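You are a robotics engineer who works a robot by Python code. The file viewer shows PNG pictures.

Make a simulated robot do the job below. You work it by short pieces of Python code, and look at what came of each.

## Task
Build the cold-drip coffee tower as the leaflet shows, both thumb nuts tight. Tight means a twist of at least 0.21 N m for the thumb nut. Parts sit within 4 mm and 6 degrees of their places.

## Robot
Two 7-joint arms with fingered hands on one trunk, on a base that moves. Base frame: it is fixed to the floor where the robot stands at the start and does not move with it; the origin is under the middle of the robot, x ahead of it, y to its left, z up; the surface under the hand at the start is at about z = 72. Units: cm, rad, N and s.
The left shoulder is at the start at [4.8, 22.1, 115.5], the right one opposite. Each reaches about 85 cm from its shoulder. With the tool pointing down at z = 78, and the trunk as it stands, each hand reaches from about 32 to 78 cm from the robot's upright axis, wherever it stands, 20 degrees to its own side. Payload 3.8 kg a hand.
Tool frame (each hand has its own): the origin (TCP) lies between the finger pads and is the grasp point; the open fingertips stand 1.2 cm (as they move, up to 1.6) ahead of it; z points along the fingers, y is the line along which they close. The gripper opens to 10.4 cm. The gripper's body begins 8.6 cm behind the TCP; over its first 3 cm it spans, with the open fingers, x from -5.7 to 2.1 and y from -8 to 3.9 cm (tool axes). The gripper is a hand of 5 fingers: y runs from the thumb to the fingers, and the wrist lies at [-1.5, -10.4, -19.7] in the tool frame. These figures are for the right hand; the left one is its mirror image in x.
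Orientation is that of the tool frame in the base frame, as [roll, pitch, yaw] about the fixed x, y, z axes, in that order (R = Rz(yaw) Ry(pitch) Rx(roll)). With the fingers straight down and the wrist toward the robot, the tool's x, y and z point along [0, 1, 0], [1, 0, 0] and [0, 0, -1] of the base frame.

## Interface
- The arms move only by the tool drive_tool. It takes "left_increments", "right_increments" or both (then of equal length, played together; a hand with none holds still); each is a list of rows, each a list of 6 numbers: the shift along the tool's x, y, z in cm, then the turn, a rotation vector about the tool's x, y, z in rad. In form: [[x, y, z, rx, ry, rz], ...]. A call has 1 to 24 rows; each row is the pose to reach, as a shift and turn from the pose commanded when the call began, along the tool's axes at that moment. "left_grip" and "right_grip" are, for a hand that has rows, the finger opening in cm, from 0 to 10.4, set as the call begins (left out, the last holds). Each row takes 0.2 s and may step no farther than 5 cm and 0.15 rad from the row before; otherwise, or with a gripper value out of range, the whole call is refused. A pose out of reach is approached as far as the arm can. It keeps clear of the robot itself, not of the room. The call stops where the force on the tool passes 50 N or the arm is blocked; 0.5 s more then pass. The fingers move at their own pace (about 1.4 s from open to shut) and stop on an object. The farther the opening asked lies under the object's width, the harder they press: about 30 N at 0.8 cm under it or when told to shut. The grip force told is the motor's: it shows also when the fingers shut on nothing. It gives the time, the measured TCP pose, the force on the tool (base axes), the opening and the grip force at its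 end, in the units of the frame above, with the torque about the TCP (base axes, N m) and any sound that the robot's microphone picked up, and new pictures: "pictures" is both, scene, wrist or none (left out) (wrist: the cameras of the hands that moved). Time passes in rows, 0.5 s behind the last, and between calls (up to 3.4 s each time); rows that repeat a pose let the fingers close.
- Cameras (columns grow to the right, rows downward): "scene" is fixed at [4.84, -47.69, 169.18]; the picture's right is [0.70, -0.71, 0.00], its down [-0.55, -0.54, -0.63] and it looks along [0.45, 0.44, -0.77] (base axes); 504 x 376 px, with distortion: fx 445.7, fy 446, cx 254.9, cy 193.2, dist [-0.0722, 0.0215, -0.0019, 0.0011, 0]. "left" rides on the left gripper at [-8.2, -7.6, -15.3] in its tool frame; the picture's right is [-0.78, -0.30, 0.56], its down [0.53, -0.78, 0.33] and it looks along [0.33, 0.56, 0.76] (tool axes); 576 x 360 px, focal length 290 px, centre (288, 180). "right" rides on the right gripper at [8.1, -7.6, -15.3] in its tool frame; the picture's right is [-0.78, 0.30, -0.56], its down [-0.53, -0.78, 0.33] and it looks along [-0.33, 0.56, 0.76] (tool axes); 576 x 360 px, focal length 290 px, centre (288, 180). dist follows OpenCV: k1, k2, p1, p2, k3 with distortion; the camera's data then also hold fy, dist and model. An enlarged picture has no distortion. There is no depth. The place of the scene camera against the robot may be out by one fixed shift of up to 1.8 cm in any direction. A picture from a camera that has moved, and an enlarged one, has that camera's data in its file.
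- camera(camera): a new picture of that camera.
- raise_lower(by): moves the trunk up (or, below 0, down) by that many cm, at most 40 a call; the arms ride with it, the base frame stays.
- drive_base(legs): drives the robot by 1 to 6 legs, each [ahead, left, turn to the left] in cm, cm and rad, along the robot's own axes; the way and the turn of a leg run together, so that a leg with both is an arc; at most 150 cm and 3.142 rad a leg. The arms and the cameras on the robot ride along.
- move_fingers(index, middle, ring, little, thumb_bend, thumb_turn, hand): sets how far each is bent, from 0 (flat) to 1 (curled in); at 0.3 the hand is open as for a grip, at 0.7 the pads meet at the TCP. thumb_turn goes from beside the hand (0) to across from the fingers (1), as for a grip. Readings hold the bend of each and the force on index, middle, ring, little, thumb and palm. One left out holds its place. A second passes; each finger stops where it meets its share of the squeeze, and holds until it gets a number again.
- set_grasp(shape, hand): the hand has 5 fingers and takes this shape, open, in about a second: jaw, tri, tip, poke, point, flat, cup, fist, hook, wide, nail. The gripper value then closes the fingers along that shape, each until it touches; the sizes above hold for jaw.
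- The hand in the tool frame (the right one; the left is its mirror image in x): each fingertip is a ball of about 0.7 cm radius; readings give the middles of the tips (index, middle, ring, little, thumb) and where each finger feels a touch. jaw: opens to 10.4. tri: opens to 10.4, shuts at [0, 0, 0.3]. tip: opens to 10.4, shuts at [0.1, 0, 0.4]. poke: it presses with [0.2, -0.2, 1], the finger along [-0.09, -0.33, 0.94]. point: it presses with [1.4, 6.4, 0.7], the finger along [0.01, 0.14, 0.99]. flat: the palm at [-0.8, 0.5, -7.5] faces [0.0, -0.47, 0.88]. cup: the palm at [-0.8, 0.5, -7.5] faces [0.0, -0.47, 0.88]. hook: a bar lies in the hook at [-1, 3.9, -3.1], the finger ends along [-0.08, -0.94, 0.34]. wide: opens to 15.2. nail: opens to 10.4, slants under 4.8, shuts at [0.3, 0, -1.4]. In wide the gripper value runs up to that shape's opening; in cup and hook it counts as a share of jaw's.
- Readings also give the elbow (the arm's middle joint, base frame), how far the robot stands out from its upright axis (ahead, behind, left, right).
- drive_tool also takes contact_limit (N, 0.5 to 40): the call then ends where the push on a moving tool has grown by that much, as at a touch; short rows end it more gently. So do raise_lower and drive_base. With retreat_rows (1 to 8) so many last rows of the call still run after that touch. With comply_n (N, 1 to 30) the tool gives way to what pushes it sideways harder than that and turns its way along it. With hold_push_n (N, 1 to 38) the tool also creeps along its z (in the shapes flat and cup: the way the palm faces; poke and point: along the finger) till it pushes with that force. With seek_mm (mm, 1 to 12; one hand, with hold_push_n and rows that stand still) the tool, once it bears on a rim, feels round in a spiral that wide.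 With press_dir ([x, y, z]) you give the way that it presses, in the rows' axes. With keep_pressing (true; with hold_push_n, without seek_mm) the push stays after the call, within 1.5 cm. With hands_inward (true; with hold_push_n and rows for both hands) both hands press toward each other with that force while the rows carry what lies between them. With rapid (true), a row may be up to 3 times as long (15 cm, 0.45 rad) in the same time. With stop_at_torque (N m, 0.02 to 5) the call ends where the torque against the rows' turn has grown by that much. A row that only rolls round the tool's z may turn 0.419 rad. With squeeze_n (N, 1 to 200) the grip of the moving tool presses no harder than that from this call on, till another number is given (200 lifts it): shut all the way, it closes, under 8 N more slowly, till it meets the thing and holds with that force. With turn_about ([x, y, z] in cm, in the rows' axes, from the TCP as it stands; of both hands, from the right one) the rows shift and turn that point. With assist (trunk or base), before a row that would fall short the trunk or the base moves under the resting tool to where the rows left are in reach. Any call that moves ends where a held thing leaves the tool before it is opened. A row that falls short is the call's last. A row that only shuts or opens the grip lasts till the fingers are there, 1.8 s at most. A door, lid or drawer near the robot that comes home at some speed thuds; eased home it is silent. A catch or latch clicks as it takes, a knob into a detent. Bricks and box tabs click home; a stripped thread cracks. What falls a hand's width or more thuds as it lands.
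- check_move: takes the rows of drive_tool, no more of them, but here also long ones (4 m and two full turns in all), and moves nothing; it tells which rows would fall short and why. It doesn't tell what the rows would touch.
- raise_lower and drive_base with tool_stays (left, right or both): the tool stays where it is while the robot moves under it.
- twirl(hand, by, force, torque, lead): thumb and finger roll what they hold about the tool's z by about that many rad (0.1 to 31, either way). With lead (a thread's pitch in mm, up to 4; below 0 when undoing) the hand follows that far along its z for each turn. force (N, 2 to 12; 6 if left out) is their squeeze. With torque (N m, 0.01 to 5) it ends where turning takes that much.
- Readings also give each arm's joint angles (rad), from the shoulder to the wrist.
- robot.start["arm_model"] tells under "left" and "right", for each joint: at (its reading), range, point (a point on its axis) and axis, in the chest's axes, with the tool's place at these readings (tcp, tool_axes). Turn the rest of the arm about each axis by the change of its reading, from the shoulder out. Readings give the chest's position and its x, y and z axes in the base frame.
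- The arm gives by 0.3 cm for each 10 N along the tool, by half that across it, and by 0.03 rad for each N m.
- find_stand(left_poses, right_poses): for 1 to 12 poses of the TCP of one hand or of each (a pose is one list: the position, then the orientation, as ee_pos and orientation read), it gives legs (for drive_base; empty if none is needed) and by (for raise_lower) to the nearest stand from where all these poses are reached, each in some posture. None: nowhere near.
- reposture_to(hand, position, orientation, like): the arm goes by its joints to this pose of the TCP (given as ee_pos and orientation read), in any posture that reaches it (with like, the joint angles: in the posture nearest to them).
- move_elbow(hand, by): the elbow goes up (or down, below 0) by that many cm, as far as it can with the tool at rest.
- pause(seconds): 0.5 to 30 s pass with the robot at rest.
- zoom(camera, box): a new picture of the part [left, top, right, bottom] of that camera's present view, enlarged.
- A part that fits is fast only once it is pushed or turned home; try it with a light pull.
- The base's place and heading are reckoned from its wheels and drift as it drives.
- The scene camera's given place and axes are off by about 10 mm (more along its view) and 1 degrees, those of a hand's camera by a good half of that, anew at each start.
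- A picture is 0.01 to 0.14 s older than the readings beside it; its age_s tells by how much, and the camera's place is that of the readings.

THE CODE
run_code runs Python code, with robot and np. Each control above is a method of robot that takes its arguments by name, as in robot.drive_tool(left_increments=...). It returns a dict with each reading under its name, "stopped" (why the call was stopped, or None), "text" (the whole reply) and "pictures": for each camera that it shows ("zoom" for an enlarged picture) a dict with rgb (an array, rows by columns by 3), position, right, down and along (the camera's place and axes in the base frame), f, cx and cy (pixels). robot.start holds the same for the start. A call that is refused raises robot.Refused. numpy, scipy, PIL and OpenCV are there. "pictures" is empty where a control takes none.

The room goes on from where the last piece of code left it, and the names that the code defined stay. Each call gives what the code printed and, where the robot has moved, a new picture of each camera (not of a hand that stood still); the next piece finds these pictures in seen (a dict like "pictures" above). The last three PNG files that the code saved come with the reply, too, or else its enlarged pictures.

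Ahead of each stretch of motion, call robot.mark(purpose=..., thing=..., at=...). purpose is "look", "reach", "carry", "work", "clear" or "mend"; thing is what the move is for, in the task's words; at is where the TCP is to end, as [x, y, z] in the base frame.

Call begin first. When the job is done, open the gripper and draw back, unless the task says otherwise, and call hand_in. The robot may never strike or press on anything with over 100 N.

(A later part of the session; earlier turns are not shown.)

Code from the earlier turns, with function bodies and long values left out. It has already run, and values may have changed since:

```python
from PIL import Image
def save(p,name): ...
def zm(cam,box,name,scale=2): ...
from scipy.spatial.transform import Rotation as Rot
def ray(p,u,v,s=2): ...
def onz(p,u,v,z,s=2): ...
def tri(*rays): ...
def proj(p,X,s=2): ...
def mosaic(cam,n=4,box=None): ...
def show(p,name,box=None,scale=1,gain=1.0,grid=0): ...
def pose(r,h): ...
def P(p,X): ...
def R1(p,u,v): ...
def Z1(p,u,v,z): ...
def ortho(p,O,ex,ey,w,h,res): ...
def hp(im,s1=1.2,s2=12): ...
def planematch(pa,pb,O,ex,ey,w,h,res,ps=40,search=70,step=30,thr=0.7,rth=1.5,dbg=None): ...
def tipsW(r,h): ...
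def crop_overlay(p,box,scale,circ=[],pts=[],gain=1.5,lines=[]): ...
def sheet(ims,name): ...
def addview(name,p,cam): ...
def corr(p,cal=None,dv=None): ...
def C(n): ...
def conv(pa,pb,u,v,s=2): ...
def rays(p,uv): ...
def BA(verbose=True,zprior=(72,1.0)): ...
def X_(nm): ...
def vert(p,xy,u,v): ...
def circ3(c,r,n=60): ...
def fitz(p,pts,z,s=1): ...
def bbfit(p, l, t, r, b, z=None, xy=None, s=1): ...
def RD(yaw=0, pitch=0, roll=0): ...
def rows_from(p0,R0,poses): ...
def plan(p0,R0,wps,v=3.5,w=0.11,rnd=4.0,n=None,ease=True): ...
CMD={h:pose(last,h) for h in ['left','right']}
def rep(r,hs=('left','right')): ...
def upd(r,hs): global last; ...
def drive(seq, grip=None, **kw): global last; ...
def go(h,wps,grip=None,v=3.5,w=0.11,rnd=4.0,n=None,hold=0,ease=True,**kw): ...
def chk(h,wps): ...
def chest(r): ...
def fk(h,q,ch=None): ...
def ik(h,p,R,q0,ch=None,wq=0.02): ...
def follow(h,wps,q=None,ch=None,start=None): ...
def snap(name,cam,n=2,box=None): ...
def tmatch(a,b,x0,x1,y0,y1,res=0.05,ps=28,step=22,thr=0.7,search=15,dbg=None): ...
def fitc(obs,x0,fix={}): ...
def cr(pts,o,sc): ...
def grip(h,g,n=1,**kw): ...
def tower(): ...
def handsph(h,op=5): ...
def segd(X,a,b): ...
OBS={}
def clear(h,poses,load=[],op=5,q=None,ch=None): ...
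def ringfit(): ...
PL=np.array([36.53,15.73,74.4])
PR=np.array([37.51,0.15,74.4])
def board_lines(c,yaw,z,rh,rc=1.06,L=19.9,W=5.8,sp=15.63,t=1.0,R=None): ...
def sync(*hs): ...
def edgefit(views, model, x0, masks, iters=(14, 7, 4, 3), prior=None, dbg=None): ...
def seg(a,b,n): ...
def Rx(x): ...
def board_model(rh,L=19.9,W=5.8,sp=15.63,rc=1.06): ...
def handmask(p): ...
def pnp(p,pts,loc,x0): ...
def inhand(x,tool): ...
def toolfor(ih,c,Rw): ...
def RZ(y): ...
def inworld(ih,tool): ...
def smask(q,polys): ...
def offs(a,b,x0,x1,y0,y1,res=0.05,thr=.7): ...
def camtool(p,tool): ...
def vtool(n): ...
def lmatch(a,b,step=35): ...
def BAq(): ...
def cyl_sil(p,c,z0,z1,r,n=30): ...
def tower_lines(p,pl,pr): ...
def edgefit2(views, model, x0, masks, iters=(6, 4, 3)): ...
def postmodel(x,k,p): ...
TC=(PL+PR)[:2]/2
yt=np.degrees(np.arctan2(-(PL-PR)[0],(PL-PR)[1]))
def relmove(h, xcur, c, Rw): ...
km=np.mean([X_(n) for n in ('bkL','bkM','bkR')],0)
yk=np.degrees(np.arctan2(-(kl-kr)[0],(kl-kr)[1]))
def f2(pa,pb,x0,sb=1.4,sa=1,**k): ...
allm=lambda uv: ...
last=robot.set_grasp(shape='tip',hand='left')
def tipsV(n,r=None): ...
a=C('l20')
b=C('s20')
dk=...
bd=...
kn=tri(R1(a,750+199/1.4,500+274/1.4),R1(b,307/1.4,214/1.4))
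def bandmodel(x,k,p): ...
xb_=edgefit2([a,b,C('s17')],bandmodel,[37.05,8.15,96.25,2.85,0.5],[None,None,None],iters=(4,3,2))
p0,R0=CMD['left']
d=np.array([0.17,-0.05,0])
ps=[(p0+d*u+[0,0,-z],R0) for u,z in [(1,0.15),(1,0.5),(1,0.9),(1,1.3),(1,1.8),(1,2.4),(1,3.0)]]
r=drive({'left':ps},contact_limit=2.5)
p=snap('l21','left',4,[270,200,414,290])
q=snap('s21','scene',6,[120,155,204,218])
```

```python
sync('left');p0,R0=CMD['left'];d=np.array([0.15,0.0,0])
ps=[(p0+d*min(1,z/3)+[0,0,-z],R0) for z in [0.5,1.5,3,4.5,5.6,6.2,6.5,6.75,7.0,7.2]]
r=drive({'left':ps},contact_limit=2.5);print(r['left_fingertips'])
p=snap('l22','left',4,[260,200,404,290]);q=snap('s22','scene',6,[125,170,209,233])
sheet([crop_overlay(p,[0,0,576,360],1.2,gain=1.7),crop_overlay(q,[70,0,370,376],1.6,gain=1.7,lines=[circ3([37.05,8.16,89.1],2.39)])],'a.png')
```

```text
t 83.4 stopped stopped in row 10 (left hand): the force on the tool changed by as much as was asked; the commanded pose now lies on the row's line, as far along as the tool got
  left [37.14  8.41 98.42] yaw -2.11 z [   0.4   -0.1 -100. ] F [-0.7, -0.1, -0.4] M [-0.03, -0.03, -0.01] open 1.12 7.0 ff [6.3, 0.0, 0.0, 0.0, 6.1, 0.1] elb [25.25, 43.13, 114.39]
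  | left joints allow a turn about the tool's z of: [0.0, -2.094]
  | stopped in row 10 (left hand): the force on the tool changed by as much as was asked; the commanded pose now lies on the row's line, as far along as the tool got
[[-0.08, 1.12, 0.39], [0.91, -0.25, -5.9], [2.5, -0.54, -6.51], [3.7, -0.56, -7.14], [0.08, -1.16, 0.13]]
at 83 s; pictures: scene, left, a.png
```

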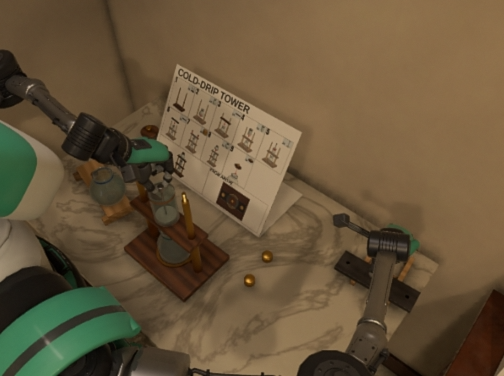

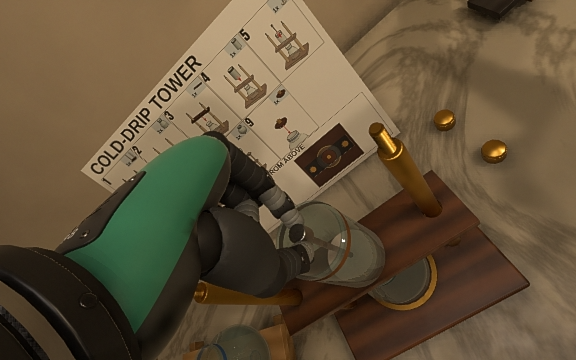

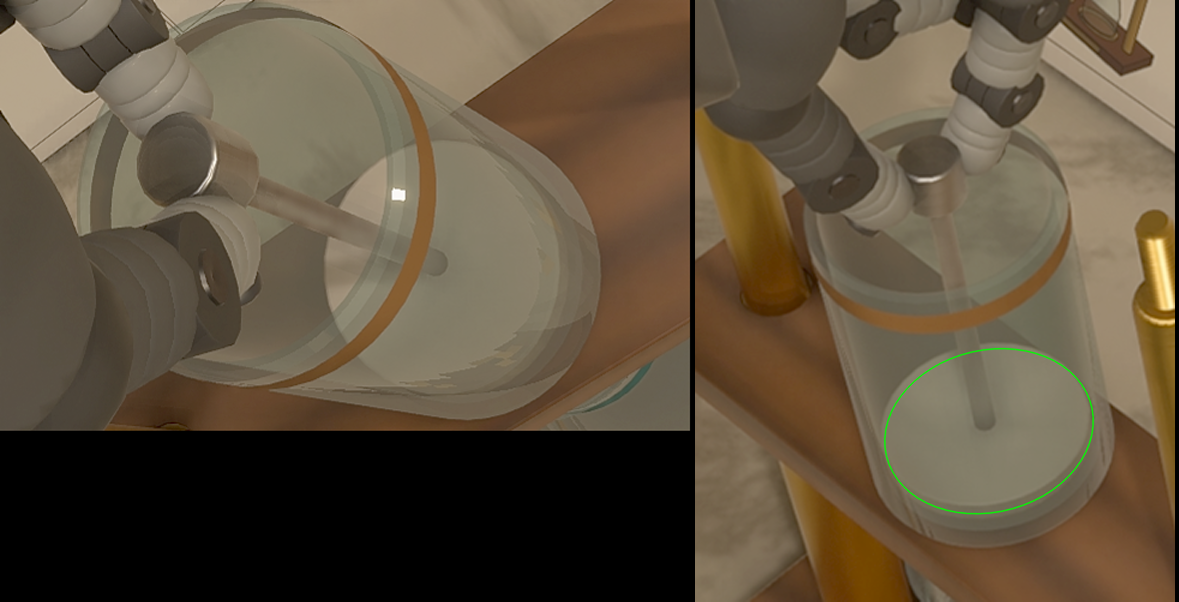

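```python
snap('r23','right',3);tmatch('s7','r23',50,82,-42,0);tmatch('r6','r23',50,82,-42,0);BAq()
vs=[C('r23'),C('r6'),C('s0')];mk=[handmask(vs[0]),handmask(vs[1]),allm]
xk=edgefit(vs,lambda x:board_model(x[4],x[5],x[6],x[7],x[8])(np.array([x[0],x[1],x[2],0,0,x[3]])),[*km,yk,.5,19.95,5.78,15.6,1.05],mk,iters=(5,3,3));print(np.round(xk,3))
KM=board_model(*xk[4:])
print(vtool('r23')[0],pose(last,'right')[0])
Rk=RD(xk[3]);pk=xk[:3]+1.0*Rk[:,0];pk[2]=xk[2]-0.15
sync('left');CMD['right']=vtool('r23')
p0,R0=CMD['left']
wl=[(p0+[0,0,5],R0),([40,12,107],R0),([41,24,106],RD(0)),([36.5,38,94],RD(5))]
psl=plan(p0,R0,wl,v=3.4);print(len(psl));clear('left',psl,op=3)
psr=plan(*CMD['right'],[(pk+[0,0,4],Rk),(pk+[0,0,1.6],Rk)],n=len(psl),rnd=2)
chk('right',[(pk,Rk)])
```

```text
s7 r23 109
r6 r23 95
scene [ 1.79 -1.14  2.16] [0.46 0.32 0.08] sd [0.1  0.06 0.1 ] [0.03 0.05 0.05]
left [-0.63 -0.36 -1.37] [-0.02  0.05  0.08] sd [0.06 0.06 0.09] [0.07 0.07 0.07]
right [-0.41 -0.28 -0.56] [ 0.49  0.5  -0.64] sd [0.06 0.06 0.08] [0.07 0.06 0.06]
table 72.1 0.09
[('s0l13', 0.012), ('s7l15', 0.009), ('r9l15', 0.009), ('l6l17', 0.006), ('s7l20', 0.008), ('l15l20', 0.006)]
edgefit n [224, 236, 332] med 0.26 sd [0.01 0.01 0.02 0.03 0.01 0.01 0.01 0.02 0.01]
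[ 65.01 -32.53  74.76   8.11   0.48  19.99   5.73  15.58   1.04]
[ 64.49 -31.82  83.74] [ 64.61 -31.72  83.56]
15
{'PL': (2.6, 0, 9), 'PR': (6.0, 0, 10), 'wall': (32.3, 7, 3), 'ikerr': (-0.0, 14, 0), 'leaf': (21.9, 14, 7), 'globe': (8.2, 14, 6), 'cyl': (1.7, 0, 6)} qmin [ 1.48  0.88 -1.47  2.41  1.01 -1.71  0.69] qmax [ 1.72  2.01 -1.15  2.51  1.31 -0.9   1.5 ]
every row is in reach
right fingertips at the last pose, as now bent (base frame): [[68.8, -30.2, 73.9], [69.2, -31.9, 74.0], [69.4, -33.6, 74.4], [69.4, -35.0, 75.6], [60.7, -32.0, 74.1]]
at 83 s; pictures: scene, 521_zoom.png, 522_zoom.png, 523_zoom.png
```

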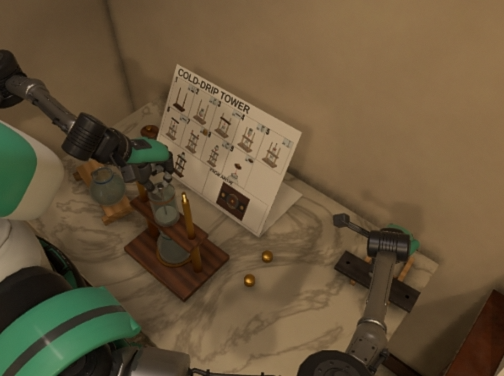

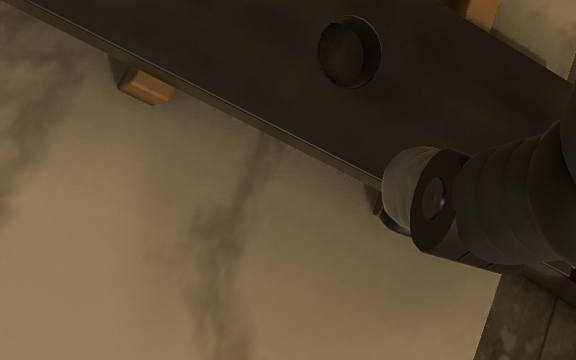

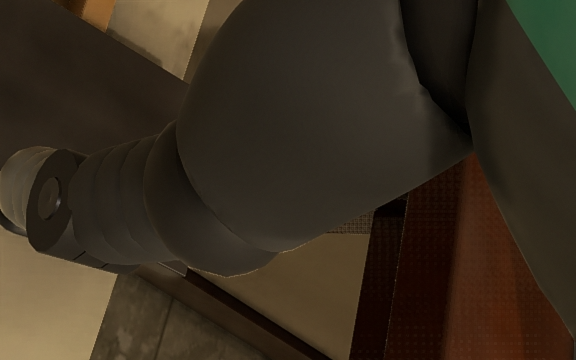

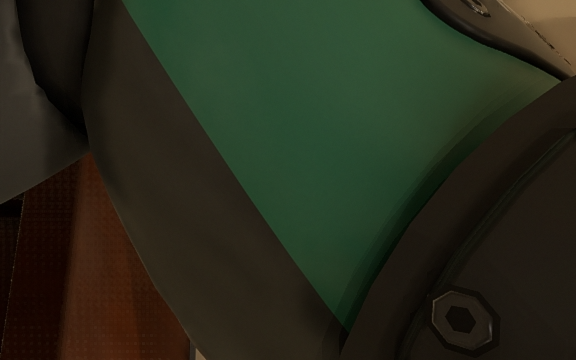

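```python
pk[2]=74.75
robot.mark(purpose='clear',thing='filter',at=[37.1,8.4,103.5])
r=grip('left',3.2)
sync('left');CMD['right']=vtool('r23');p0,R0=CMD['left']
wl=[(p0+[0.2,0,5],R0),([42,12,107],R0),([43,24,106],RD(0)),([38,38,94],RD(5))]
psl=plan(p0,R0,wl,v=3.4)
psr=plan(*CMD['right'],[(pk+[0,0,4],Rk),(pk,Rk)],n=len(psl),rnd=2)
robot.mark(purpose='reach',thing='black top board',at=[float(x) for x in pk])
r=drive({'left':psl,'right':psr},{'right':7.4})
print(tipsW(r,'right'))
p=snap('r24','right',2);q=snap('s24','scene',6,[125,165,209,228])
sheet([crop_overlay(p,[200,200,850,718],1.1,gain=1.7,lines=KM(np.r_[xk[:2],74.85,0,0,xk[3]])),crop_overlay(q,[70,0,370,376],1.6,gain=1.7,lines=[circ3([37.05,8.16,89.1],2.39)])],'a.png')
```

```text
t 85.5 stopped None
  left [37.14  8.42 98.43] yaw -2.11 z [   0.4   -0.1 -100. ] F [0.3, 0.1, -0.5] M [0.03, 0.01, 0.01] open 3.13 0.0 ff [0.2, 0.0, 0.1, 0.0, 0.0, 0.1] elb [25.25, 43.13, 114.39]
  | left joints allow a turn about the tool's z of: [0.0, -2.094]
t 89.7 stopped None
  left [38.19 37.8  93.94] yaw 4.77 z [   0.1   -0.4 -100. ] F [-0.3, -0.4, -0.8] M [0.03, 0.02, -0.03] open 3.13 0.1 ff [0.1, 0.0, 0.0, 0.1, 0.1, 0.0] elb [-2.66, 50.28, 118.57]
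  right [ 65.01 -31.44  74.63] yaw 8.20 z [   0.     0.1 -100. ] F [-0.4, 0.1, -0.4] M [-0.02, 0.03, 0.02] open 7.58 0.1 ff [0.0, 0.0, 0.0, 0.1, 0.0, 0.0] elb [25.88, -41.65, 108.23]
  | left joints allow a turn about the tool's z of: [3.665, -1.396]
  | right joints allow a turn about the tool's z of: [0.0, 0.0]
[[ 69.3  -30.22  74.07]
 [ 69.54 -31.88  74.23]
 [ 69.87 -33.47  74.65]
 [ 70.07 -34.96  76.  ]
 [ 60.58 -32.1   74.29]]
at 90 s; pictures: scene, right, left, a.png
```

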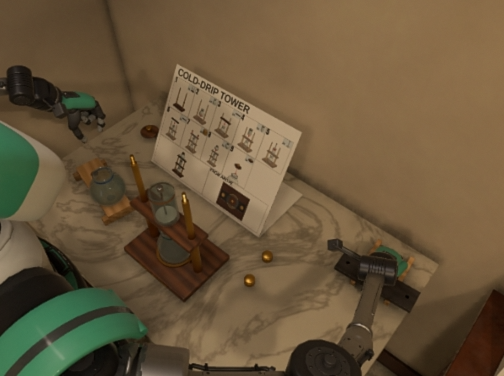

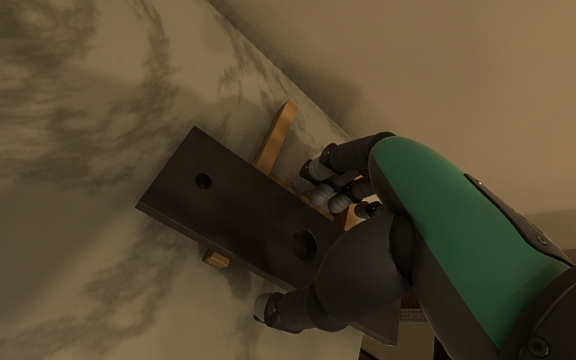

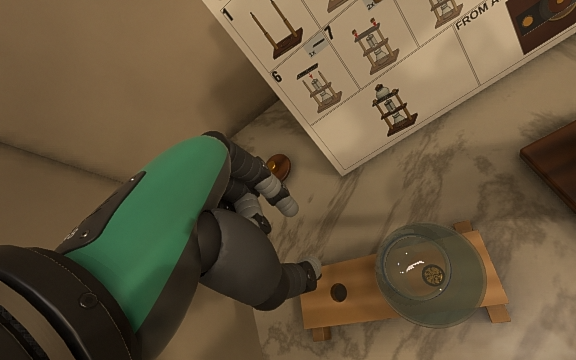

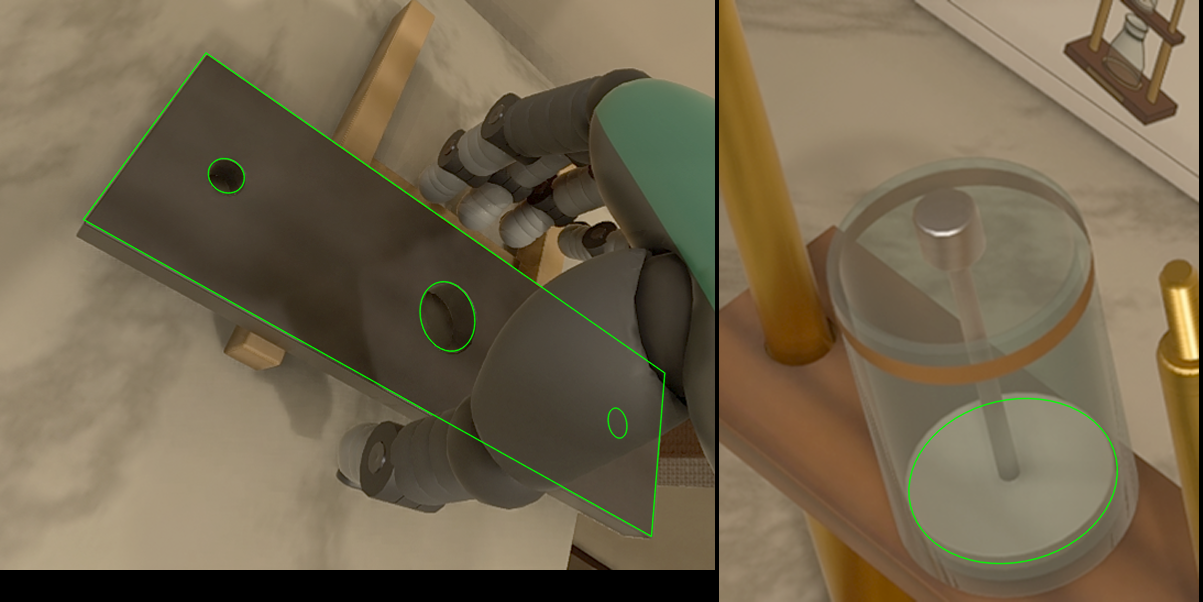

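```python
sync('right');p0,R0=CMD['right']
r=drive({'right':[(p0+[0,0,0.15],R0)]*6},{'right':4.6},squeeze_n=20);print(r['right_fingertips'],r.get('right_touch'))
p=snap('r25','right',3,[110,110,420,360])
x=edgefit([p],KM,np.r_[xk[:2],74.85,0,0,xk[3]],[handmask(p)],iters=(20,10,5,3));print(x)
IH=inhand(x,vtool('r25'));print(IH[0],Rot.from_matrix(RD(0)@IH[1]).as_euler('xyz',degrees=True))
Image.fromarray(crop_overlay(p,[0,0,p['rgb'].shape[1],p['rgb'].shape[0]],1.0,lines=KM(x),gain=1.8)).save('a.png')
```

```text
t 91.3 stopped None
  right [ 64.96 -31.51  74.81] yaw 8.20 z [   0.     0.1 -100. ] F [-0.1, 0.5, 0.2] M [0.01, -0.02, 0.0] open 4.92 15.7 ff [7.4, 7.4, 2.6, 0.0, 17.4, 0.0] elb [25.55, -41.23, 108.58]
  | right joints allow a turn about the tool's z of: [0.0, 0.0]
[[0.61, 3.38, 0.5], [-1.13, 3.26, 0.43], [-2.79, 3.38, 0.06], [-4.15, 3.1, -1.3], [0.07, -3.43, 0.29]] [[0.64, 2.92, 0.48], [-1.18, 2.73, 0.39], [-2.76, 2.77, 0.02], None, [0.14, -2.87, 0.22]]
edgefit n [134] med 0.89 sd [0.01 0.01 0.02 0.19 0.55 0.08]
[ 64.93 -32.41  75.08  -0.13  -5.93   6.58]
[-0.84 -0.15 -0.07] [-0.19 -5.71 -1.53]
at 91 s; pictures: scene, right, a.png
```

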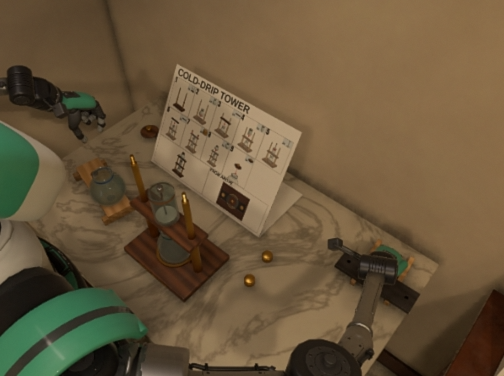

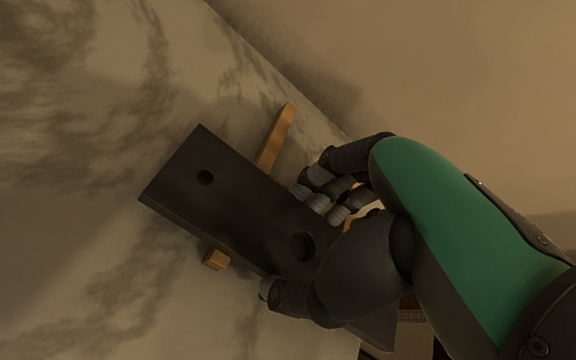

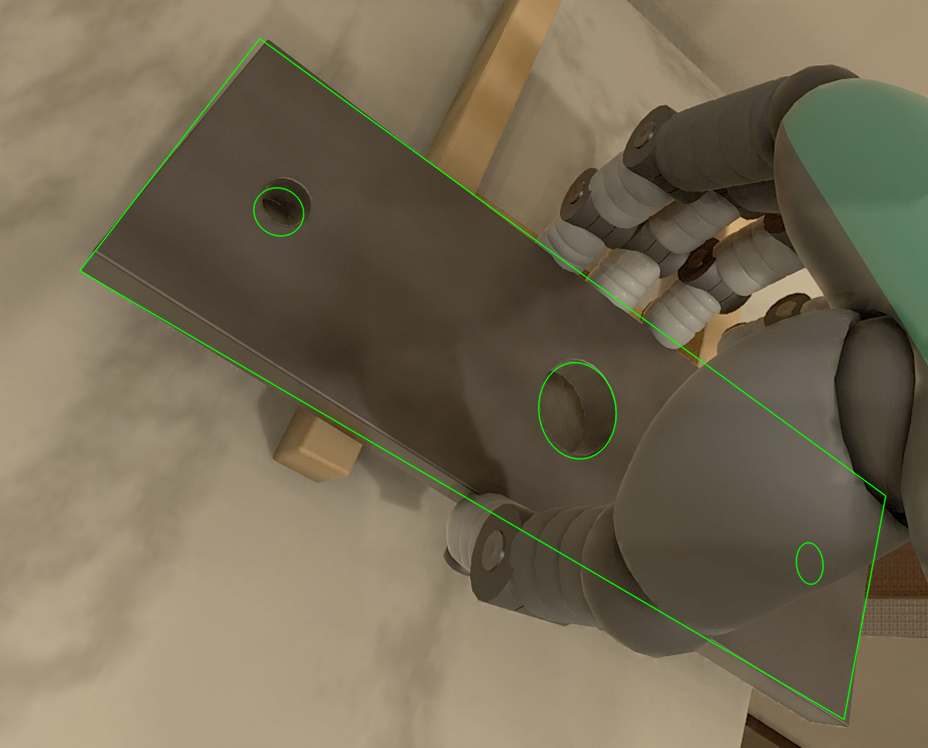

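```python
loc=np.array([[2.87,9.98,0],[-2.87,9.98,0],[-2.87,-9.98,0],[0,7.8,0],[0,0,0]])
x,e=pnp(p,np.array([(267,40),(94,251),(848,724),(286,202),(578,409)],float),loc,x);print(x,e)
x=edgefit([p],KM,x,[handmask(p)],iters=(3,2,2));print(x)
IH=inhand(x,vtool('r25'));print(IH[0],Rot.from_matrix(RD(0)@IH[1]).as_euler('xyz',degrees=True))
IH2=(IH[0],RD(0).T@Rot.from_euler('xyz',[0.5,0.8,-0.8],degrees=True).as_matrix())
pt,Rt=toolfor(IH2,[*TC,104.9],RZ(yt))
sync('right');p0,R0=CMD['right']
wps=[(p0+[-0.3,0,4.5],R0),([56,-22,94],R0),([47,-10,106],Rt),(pt+[1,-1,1.8],Rt),(pt,Rt)]
chk('right',wps)
ps=plan(p0,R0,wps,v=3.1);print(len(ps))
clear('right',ps,load=[[x,y,.4,.6] for x in (-11,-8,-4,0,4,7,9) for y in (-2.4,0,2.4)]);
```

```text
[ 65.03 -32.43  75.     0.69   1.63   5.51] 1.3414376872004254
edgefit n [195] med 0.25 sd [0.01 0.   0.01 0.11 0.2  0.05]
[ 65.06 -32.44  75.     0.09  -0.12   5.35]
[-0.89 -0.03  0.01] [ 0.03  0.09 -2.76]
every row is in reach
right fingertips at the last pose, as now bent (base frame): [[40.3, 9.9, 104.5], [40.3, 8.2, 104.5], [40.4, 6.5, 104.9], [40.2, 5.1, 106.1], [33.5, 8.9, 104.5]]
24
{'PL': (0.9, 23, 30), 'PR': (1.2, 23, 18), 'wall': (11.1, 0, 10), 'ikerr': (-0.0, 23, 0), 'leaf': (12.8, 7, 34), 'globe': (22.8, 23, 33), 'cyl': (6.7, 23, 24)} qmin [ 1.43  0.22 -1.74  1.17 -2.03  0.53 -2.77] qmax [ 2.03  1.09 -1.49  2.17 -1.84  1.67 -1.4 ]
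at 91 s; pictures: scene
```

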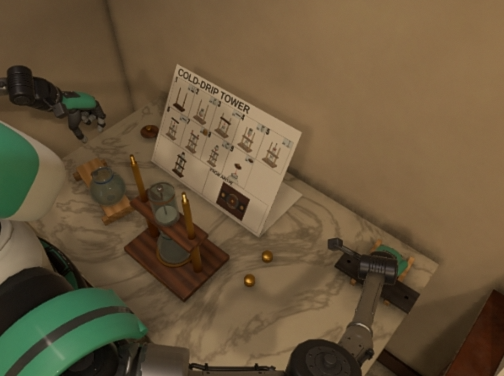

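```python
robot.mark(purpose='carry',thing='black top board',at=[float(pt[0]),float(pt[1]),101.5])
r=drive({'right':ps});print(r['right_fingertips'])
p=snap('r26','right',3);q=snap('s26','scene',6,[110,125,215,235])
lmatch('s7','r26');lmatch('r9','r26');tmatch('s0','r26',25,60,5,48);tmatch('r9','r26',20,60,10,48)
BAq();p=C('r26');q=C('s26')
x=inworld(IH2,vtool('r26'));print(x)
xa=edgefit([p],KM,x,[handmask(p)],iters=(7,4,3));print(xa)
Image.fromarray(crop_overlay(p,[330,320,1250,1060],1.1,lines=KM(xa)+tower_lines(p,PL,PR),gain=1.9)).save('a.png')
Image.fromarray(crop_overlay(q,[0,100,638,560],1.6,lines=KM(xa)+tower_lines(q,PL,PR),gain=1.9)).save('b.png')
```

```text
t 96.6 stopped None
  right [ 36.83   9.1  105.17] yaw 4.83 z [   1.1   -0.6 -100. ] F [0.8, -0.3, -2.1] M [-0.01, -0.03, -0.01] open 5.01 15.0 ff [6.0, 6.7, 2.4, 0.0, 15.0, 0.0] elb [32.22, -26.0, 124.85]
  | right joints allow a turn about the tool's z of: [5.236, -1.222]
[[0.61, 3.38, 0.5], [-1.13, 3.26, 0.43], [-2.69, 3.29, -0.01], [-4.15, 3.1, -1.3], [0.01, -3.43, 0.29]]
s7 r26 leaf 151
r9 r26 leaf 163
s0 r26 85
r9 r26 204
scene [ 1.79 -1.15  2.15] [0.45 0.32 0.07] sd [0.1  0.06 0.1 ] [0.03 0.05 0.05]
left [-0.64 -0.35 -1.36] [-0.02  0.06  0.08] sd [0.06 0.06 0.08] [0.07 0.07 0.07]
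right [-0.4  -0.28 -0.55] [ 0.5   0.5  -0.63] sd [0.06 0.05 0.07] [0.07 0.06 0.06]
table 72.09 0.09
[('r9l15', 0.009), ('l6l17', 0.006), ('s7l20', 0.008), ('l15l20', 0.006), ('s7r26', 0.01), ('r9r26', 0.008)]
[ 36.83   7.94 105.08   0.06   0.02   3.91]
edgefit n [199] med 0.31 sd [0.01 0.   0.02 0.12 0.23 0.06]
[ 36.84   7.89 105.06   0.13  -0.76   2.91]
at 97 s; pictures: scene, right, a.png, b.png
```

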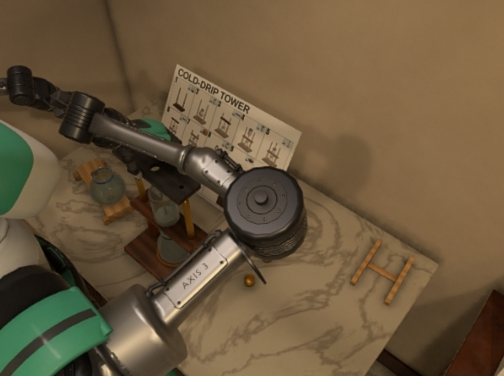

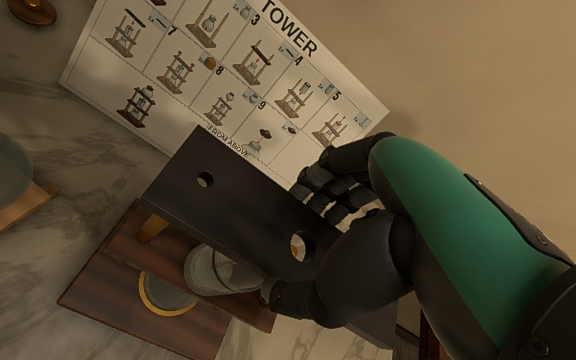

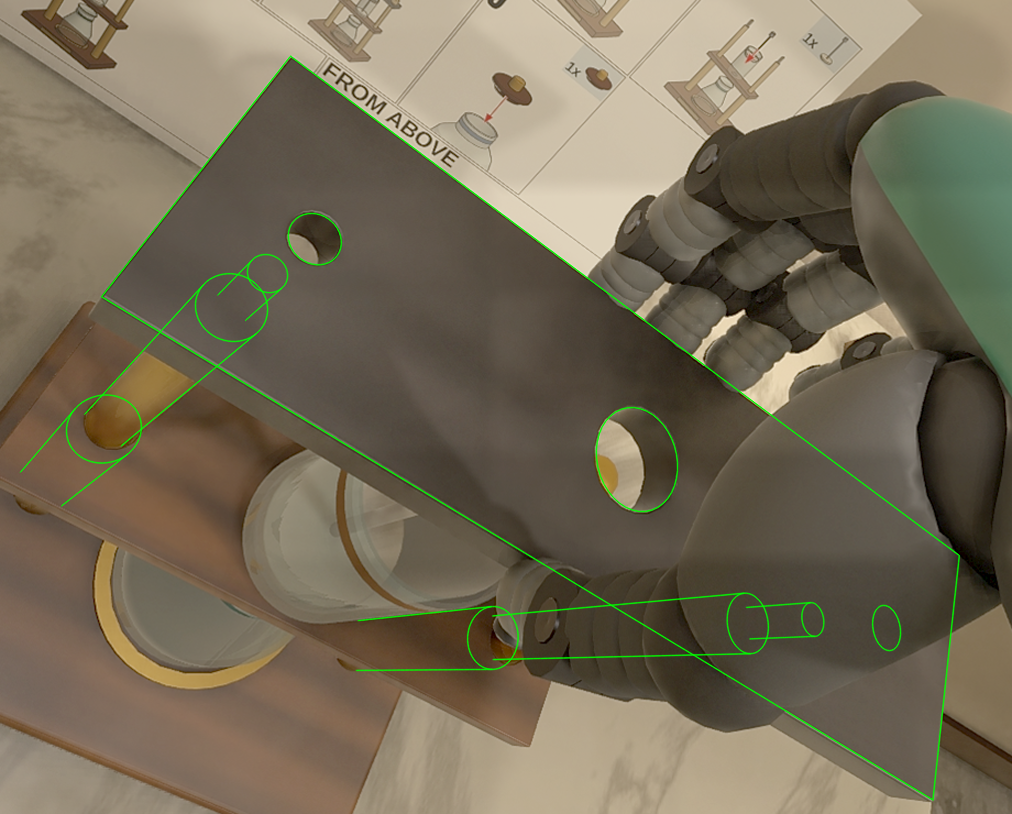

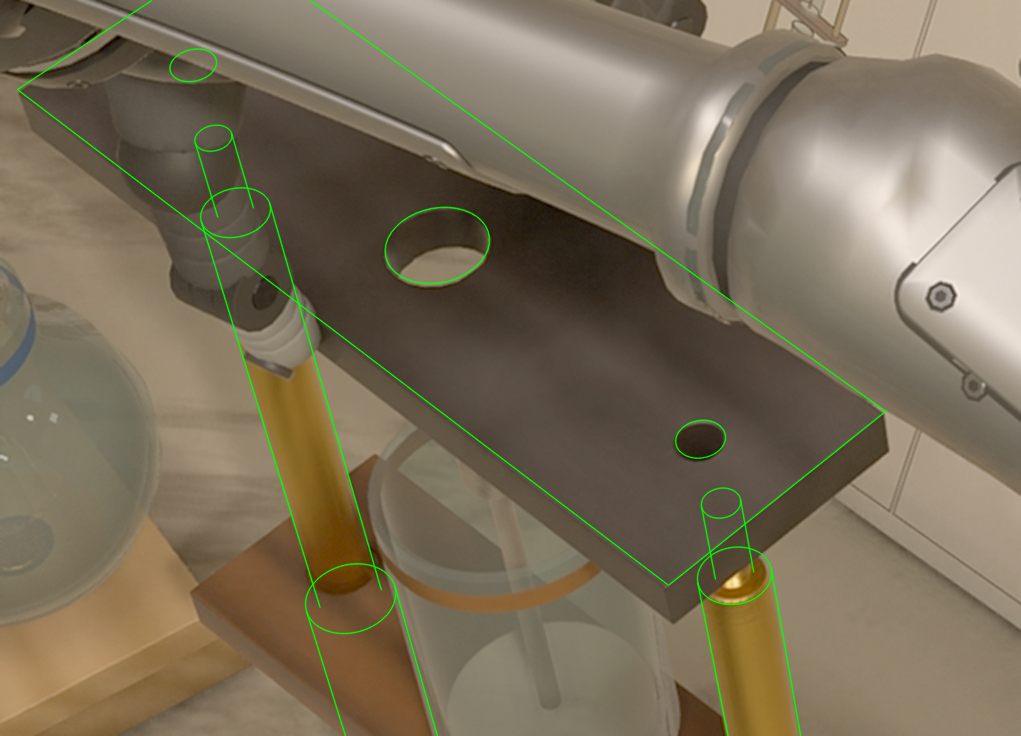

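```python
qm=smask(q,[cr([(0,0),(1021,0),(1021,510),(880,405),(730,330),(665,300),(650,255),(245,100),(330,330),(300,390),(245,365),(100,160),(95,100),(0,85)],(0,100),1.6)])
xb=edgefit([p,q],KM,xa,[handmask(p),qm],iters=(4,3,3));print(xb)
vs=[C('s0b'),C('r4'),C('r9')]
xp=edgefit2(vs,postmodel,[*PL[:2],*PR[:2],1.08,.75],[None,handmask(vs[1]),handmask(vs[2])]);print(np.round(xp,3))
PL[:2]=xp[:2];PR[:2]=xp[2:4];TC=(PL+PR)[:2]/2;yt=np.degrees(np.arctan2(-(PL-PR)[0],(PL-PR)[1]));print(TC,yt)
sync('right');xc=(xa+xb)/2;xc[3:5]=0
t1=relmove('right',xc,[*TC,104.25],RZ(yt))
r=go('right',[t1],n=3,hold=1,contact_limit=4)
def boardcheck(n,x0):
    global p,q,xa,xb
    p=snap('r'+n,'right',3);q=snap('s'+n,'scene',6,[110,125,215,235])
    lmatch('s7','r'+n);tmatch('r9','r'+n,20,60,10,48);tmatch('s0','r'+n,25,60,5,48)
    BAq();p=C('r'+n);q=C('s'+n)
    x=inworld(x0,vtool('r'+n));print(x)
    xa=edgefit([p],KM,x,[handmask(p)],iters=(6,4,3));print(xa)
    xb=edgefit([p,q],KM,xa,[handmask(p),qm],iters=(5,3,3));print(xb)
    for xx in (xa,xb):
        R=Rx(xx);print([ (xx[:3]+R@[0,y,-1]) for y in (7.81,-7.81)],PL[:2],PR[:2])
IH=inhand(xb,vtool('r26'))
boardcheck('27',IH)
sheet([crop_overlay(p,[520,460,720,640],3,lines=KM(xb)+tower_lines(p,PL,PR),gain=1.9),crop_overlay(q,[380,330,520,500],3.3,lines=KM(xb)+tower_lines(q,PL,PR),gain=1.9)],'a.png')
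```

```text
edgefit n [199, 174] med 0.26 sd [0.01 0.   0.01 0.07 0.15 0.04]
[ 36.82   7.89 105.03   0.05  -1.14   2.64]
n [232, 123, 133] med [0.49, 0.24, 0.26] sd [0.01 0.   0.01 0.01 0.   0.  ]
[36.45 15.8  37.45  0.21  1.08  0.74]
[36.95  8.01] 3.688970267852002
t 97.6 stopped None
  right [ 36.91   9.05 104.01] yaw 5.29 z [   1.1   -0.7 -100. ] F [-1.0, 0.9, -0.8] M [-0.01, 0.0, -0.02] open 5.01 15.5 ff [5.9, 6.6, 1.8, 0.0, 14.5, 0.0] elb [32.6, -25.78, 124.48]
  | right joints allow a turn about the tool's z of: [5.236, -1.222]
s7 r27 leaf 156
r9 r27 200
s0 r27 84
scene [ 1.79 -1.16  2.15] [0.45 0.32 0.07] sd [0.1  0.06 0.09] [0.03 0.05 0.05]
left [-0.64 -0.35 -1.36] [-0.02  0.06  0.07] sd [0.06 0.06 0.08] [0.07 0.06 0.07]
right [-0.39 -0.28 -0.55] [ 0.51  0.49 -0.63] sd [0.06 0.05 0.07] [0.06 0.06 0.06]
table 72.09 0.08
[('l6l17', 0.006), ('s7l20', 0.008), ('l15l20', 0.006), ('s7r26', 0.009), ('r9r26', 0.008), ('s7r27', 0.008)]
[ 36.87   8.04 104.22   0.02  -1.11   3.18]
edgefit n [193] med 0.29 sd [0.01 0.   0.01 0.11 0.23 0.06]
[ 36.88   8.07 104.24   0.56  -0.86   2.95]
edgefit n [194, 179] med 0.47 sd [0.01 0.   0.01 0.07 0.14 0.04]
[ 36.86   8.06 104.2    0.51  -1.06   2.62]
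[array([ 36.49,  15.88, 103.32]), array([ 37.3 ,   0.28, 103.16])] [36.45 15.8 ] [37.45  0.21]
[array([ 36.52,  15.87, 103.27]), array([ 37.23,   0.27, 103.13])] [36.45 15.8 ] [37.45  0.21]
at 98 s; pictures: scene, right, a.png
```

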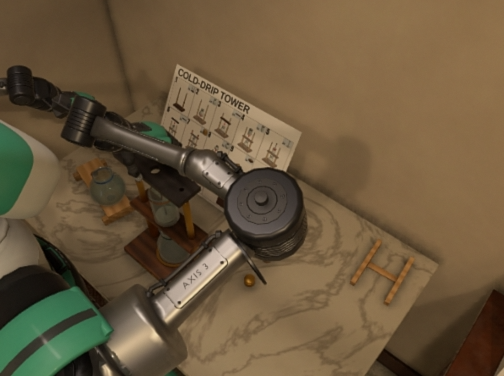

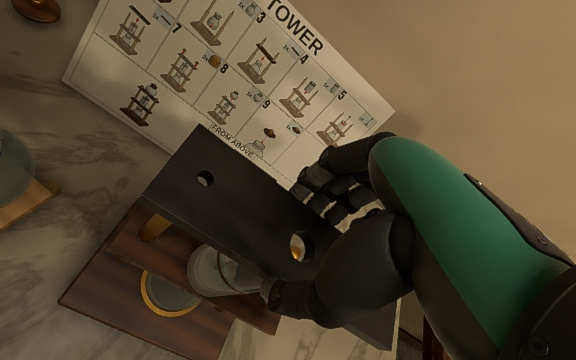

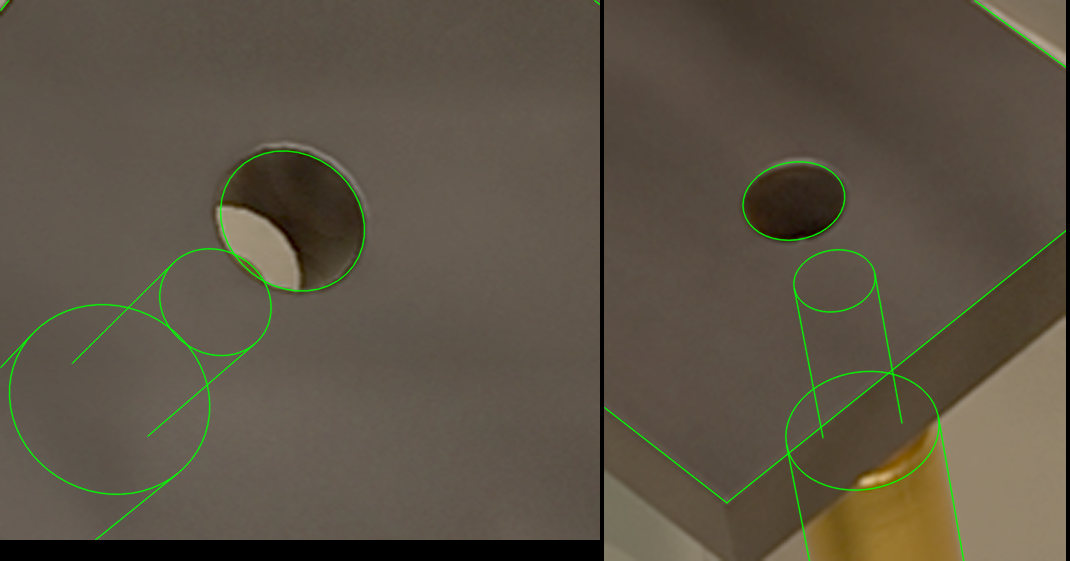

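```python
sync('right');xc=(xa+xb)/2;xc[3:5]=0;xc[5]=2.65
t1=relmove('right',xc,[*TC,104.15],RZ(yt))
ps=[t1,t1]+[(t1[0]-[0,0,z],t1[1]) for z in [0.2,0.45,0.75,1.1,1.5,1.9,2.3,2.6,2.85,3.05]]
r=drive({'right':ps},contact_limit=3.5);print(r['right_fingertips'])
p=snap('r28','right',4,[135,130,279,220]);q=snap('s28','scene',6,[135,160,219,223])
sheet([crop_overlay(p,[0,0,576,360],1.2,gain=1.9),crop_overlay(q,[0,0,504,376],1.2,gain=1.9,lines=KM(np.r_[TC,101.55,0,0,yt]))],'a.png')
```

```text
t 100.4 stopped stopped in row 11 (right hand): the force on the tool changed by as much as was asked; the commanded pose now lies on the row's line, as far along as the tool got
  right [ 37.11   9.15 101.67] yaw 6.38 z [   1.    -0.6 -100. ] F [0.2, -0.9, 0.3] M [0.0, -0.01, -0.02] open 5.01 15.0 ff [5.9, 6.9, 1.9, 0.0, 15.0, 0.1] elb [32.59, -25.65, 123.35]
  | right joints allow a turn about the tool's z of: [5.411, -1.222]
  | stopped in row 11 (right hand): the force on the tool changed by as much as was asked; the commanded pose now lies on the row's line, as far along as the tool got
[[0.61, 3.38, 0.5], [-1.13, 3.26, 0.43], [-2.69, 3.29, -0.01], [-4.15, 3.1, -1.3], [-0.02, -3.38, 0.34]]
at 100 s; pictures: scene, right, a.png
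```

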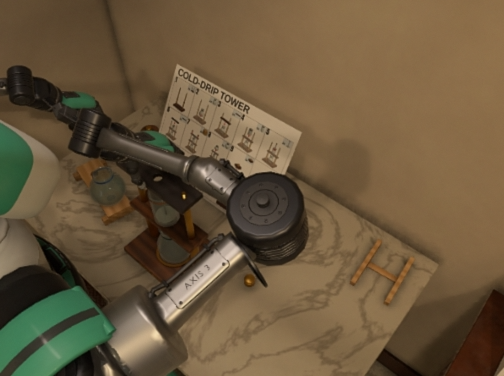

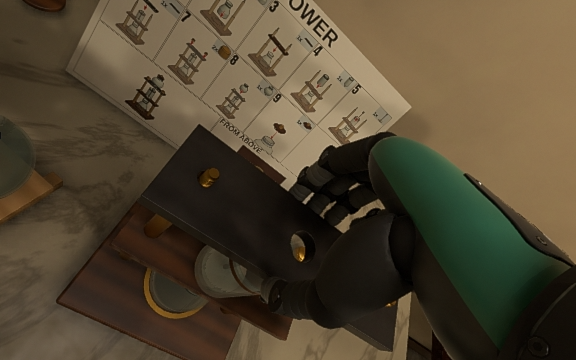

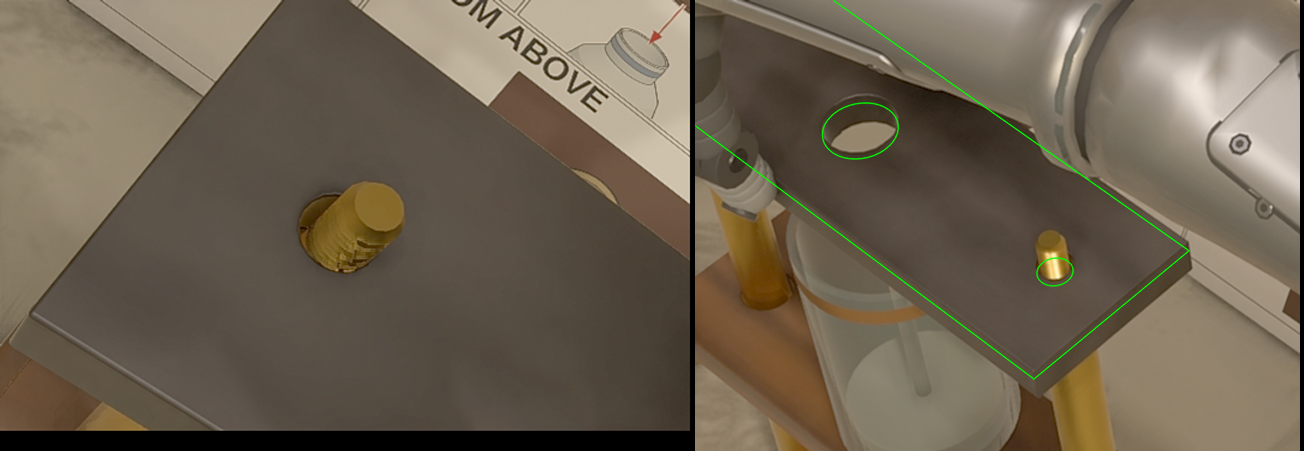

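```python
D=C('s0d')
NA=tri(R1(D,245/1.5,348/1.5),R1(C('r0'),286,1258))[0];NB=tri(R1(D,405/1.5,130/1.5),R1(C('r0'),402,1010))[0];print(NA,NB)
ey_=RZ(yt)[:,1];ex_=RZ(yt)[:,0]
for nm,z in [('br',87.6),('bk',101.2)]:
    for j,sx in enumerate([-2.4,0,2.4]): OBS[nm+str(j)]=(np.r_[TC,z]+sx*ex_-9.5*ey_,np.r_[TC,z]+sx*ex_+9.5*ey_,0.7)
sync('right');p0,R0=CMD['right'];Rn=RD(45)
wps=[(p0+[0,0,4.5],R0),([43,-6,106],RD(25)),([45,-12,94],Rn),(NA+[0,0,4],Rn)]
chk('right',wps+[(NA,Rn)])
ps=plan(p0,R0,wps,v=3.4);print(len(ps));clear('right',ps,op=7.4);
p=C('r12');show(p,'a.png',box=[700,0,900,130],scale=4,gain=1.6)
zz=[P(p,[*PL[:2],z]) for z in (100.65,101.65,102.65)];print((np.array(zz)-[700,0])*4)
```

```text
[ 44.54 -10.28  73.84] [52.39 -8.71 73.86]
every row is in reach
right fingertips at the last pose, as now bent (base frame): [[46.6, -7.6, 73.4], [47.7, -8.8, 73.4], [48.9, -10.0, 73.9], [49.7, -11.2, 75.1], [42.2, -12.8, 73.5]]
17
{'PL': (5.8, 0, 7), 'PR': (2.3, 4, 6), 'wall': (27.3, 11, 11), 'ikerr': (-0.0, 16, 0), 'leaf': (8.9, 16, 8), 'globe': (26.8, 0, 7), 'cyl': (5.6, 0, 6), 'br0': (7.3, 16, 12), 'br1': (8.1, 16, 3), 'br2': (6.8, 16, 3), 'bk0': (0.7, 0, 6), 'bk1': (2.8, 0, 6), 'bk2': (1.2, 0, 7)} qmin [ 1.35  0.23 -1.75  2.   -2.27  0.64 -2.78] qmax [ 1.99  1.12 -1.47  2.24 -1.84  1.64 -1.42]
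[[ 217.2   224.37]
 [ 480.22   -8.08]
 [ 802.32 -292.75]]
at 100 s; pictures: scene, a.png
```

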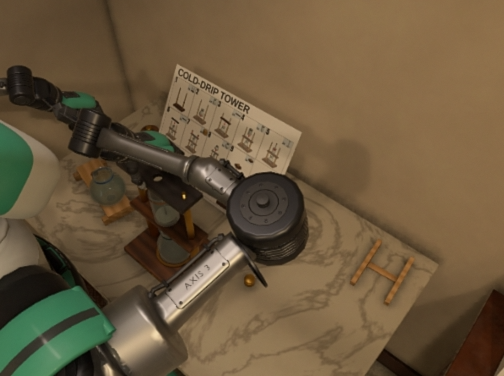

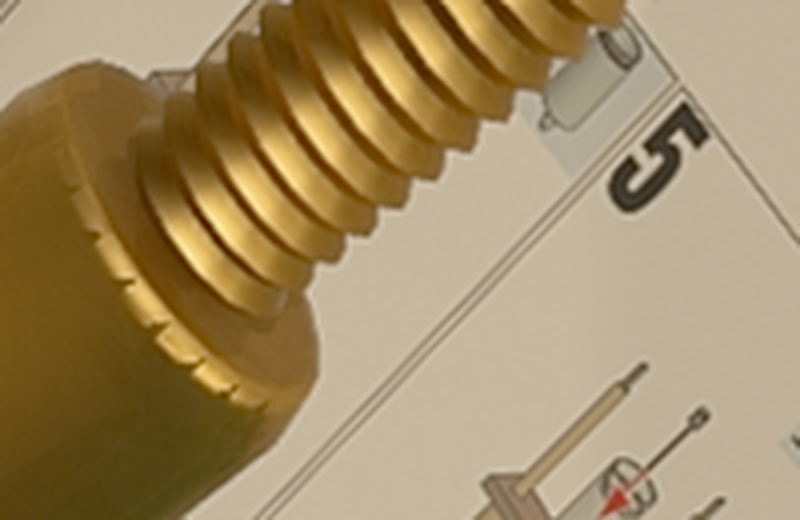

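```python
robot.mark(purpose='clear',thing='black top board',at=[37.1,9.1,106])
r=grip('right',7.2)
sync('right');p0,R0=CMD['right']
wps=[(p0+[0,0,5],R0),([43,-6,106.5],RD(25)),([45,-12,94],Rn),(NA+[0,0,3.5],Rn)]
robot.mark(purpose='reach',thing='thumb nut',at=[float(x) for x in NA])
r=go('right',wps,v=3.4)
last=robot.set_grasp(shape='tip',hand='right');print(last['right_fingertips'])
p=snap('r29','right',3);q=snap('s29','scene',5,[110,140,240,300])
tmatch('s0','r29',25,70,-30,8);tmatch('r1','r29',25,70,-30,8);BAq();p=C('r29');q=C('s29')
show(p,'a.png',box=[500,400,1100,1000],gain=1.6,scale=1.5)
Image.fromarray(crop_overlay(q,[0,0,q['rgb'].shape[1],q['rgb'].shape[0]],1.2,lines=KM(np.r_[TC,101.6,0,0,yt]),gain=1.7)).save('b.png')
```

```text
t 101.5 stopped None
  right [ 37.12   9.2  101.66] yaw 6.38 z [   1.    -0.6 -100. ] F [-0.5, 0.6, 0.4] M [0.02, -0.04, 0.03] open 7.26 0.0 ff [0.0, 0.1, 0.0, 0.1, 0.1, 0.0] elb [32.59, -25.65, 123.35]
  | right joints allow a turn about the tool's z of: [5.411, -1.222]
t 105.8 stopped None
  right [ 44.66 -10.54  77.32] yaw 45.27 z [   0.1   -0.5 -100. ] F [0.2, -0.5, -0.1] M [0.01, -0.01, 0.0] open 7.27 0.1 ff [0.0, 0.0, 0.0, 0.1, 0.1, 0.0] elb [21.99, -44.86, 108.79]
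  | right joints allow a turn about the tool's z of: [6.109, -0.175]
[[0.18, 5.94, 0.23], [-1.0, -0.45, -4.39], [-2.51, -0.67, -5.3], [-3.61, -1.03, -5.64], [0.08, -5.93, 0.07]]
s0 r29 43
r1 r29 56
scene [ 1.76 -1.17  2.17] [0.45 0.32 0.08] sd [0.1  0.06 0.09] [0.03 0.05 0.05]
left [-0.64 -0.35 -1.37] [-0.02  0.06  0.08] sd [0.06 0.06 0.08] [0.07 0.06 0.07]
right [-0.4  -0.27 -0.56] [ 0.5   0.5  -0.63] sd [0.06 0.05 0.07] [0.06 0.06 0.06]
table 72.11 0.08
[('l6l17', 0.006), ('s7l20', 0.008), ('l15l20', 0.006), ('s7r26', 0.01), ('r9r26', 0.008), ('s7r27', 0.008)]
at 110 s; pictures: scene, right, a.png, b.png
```

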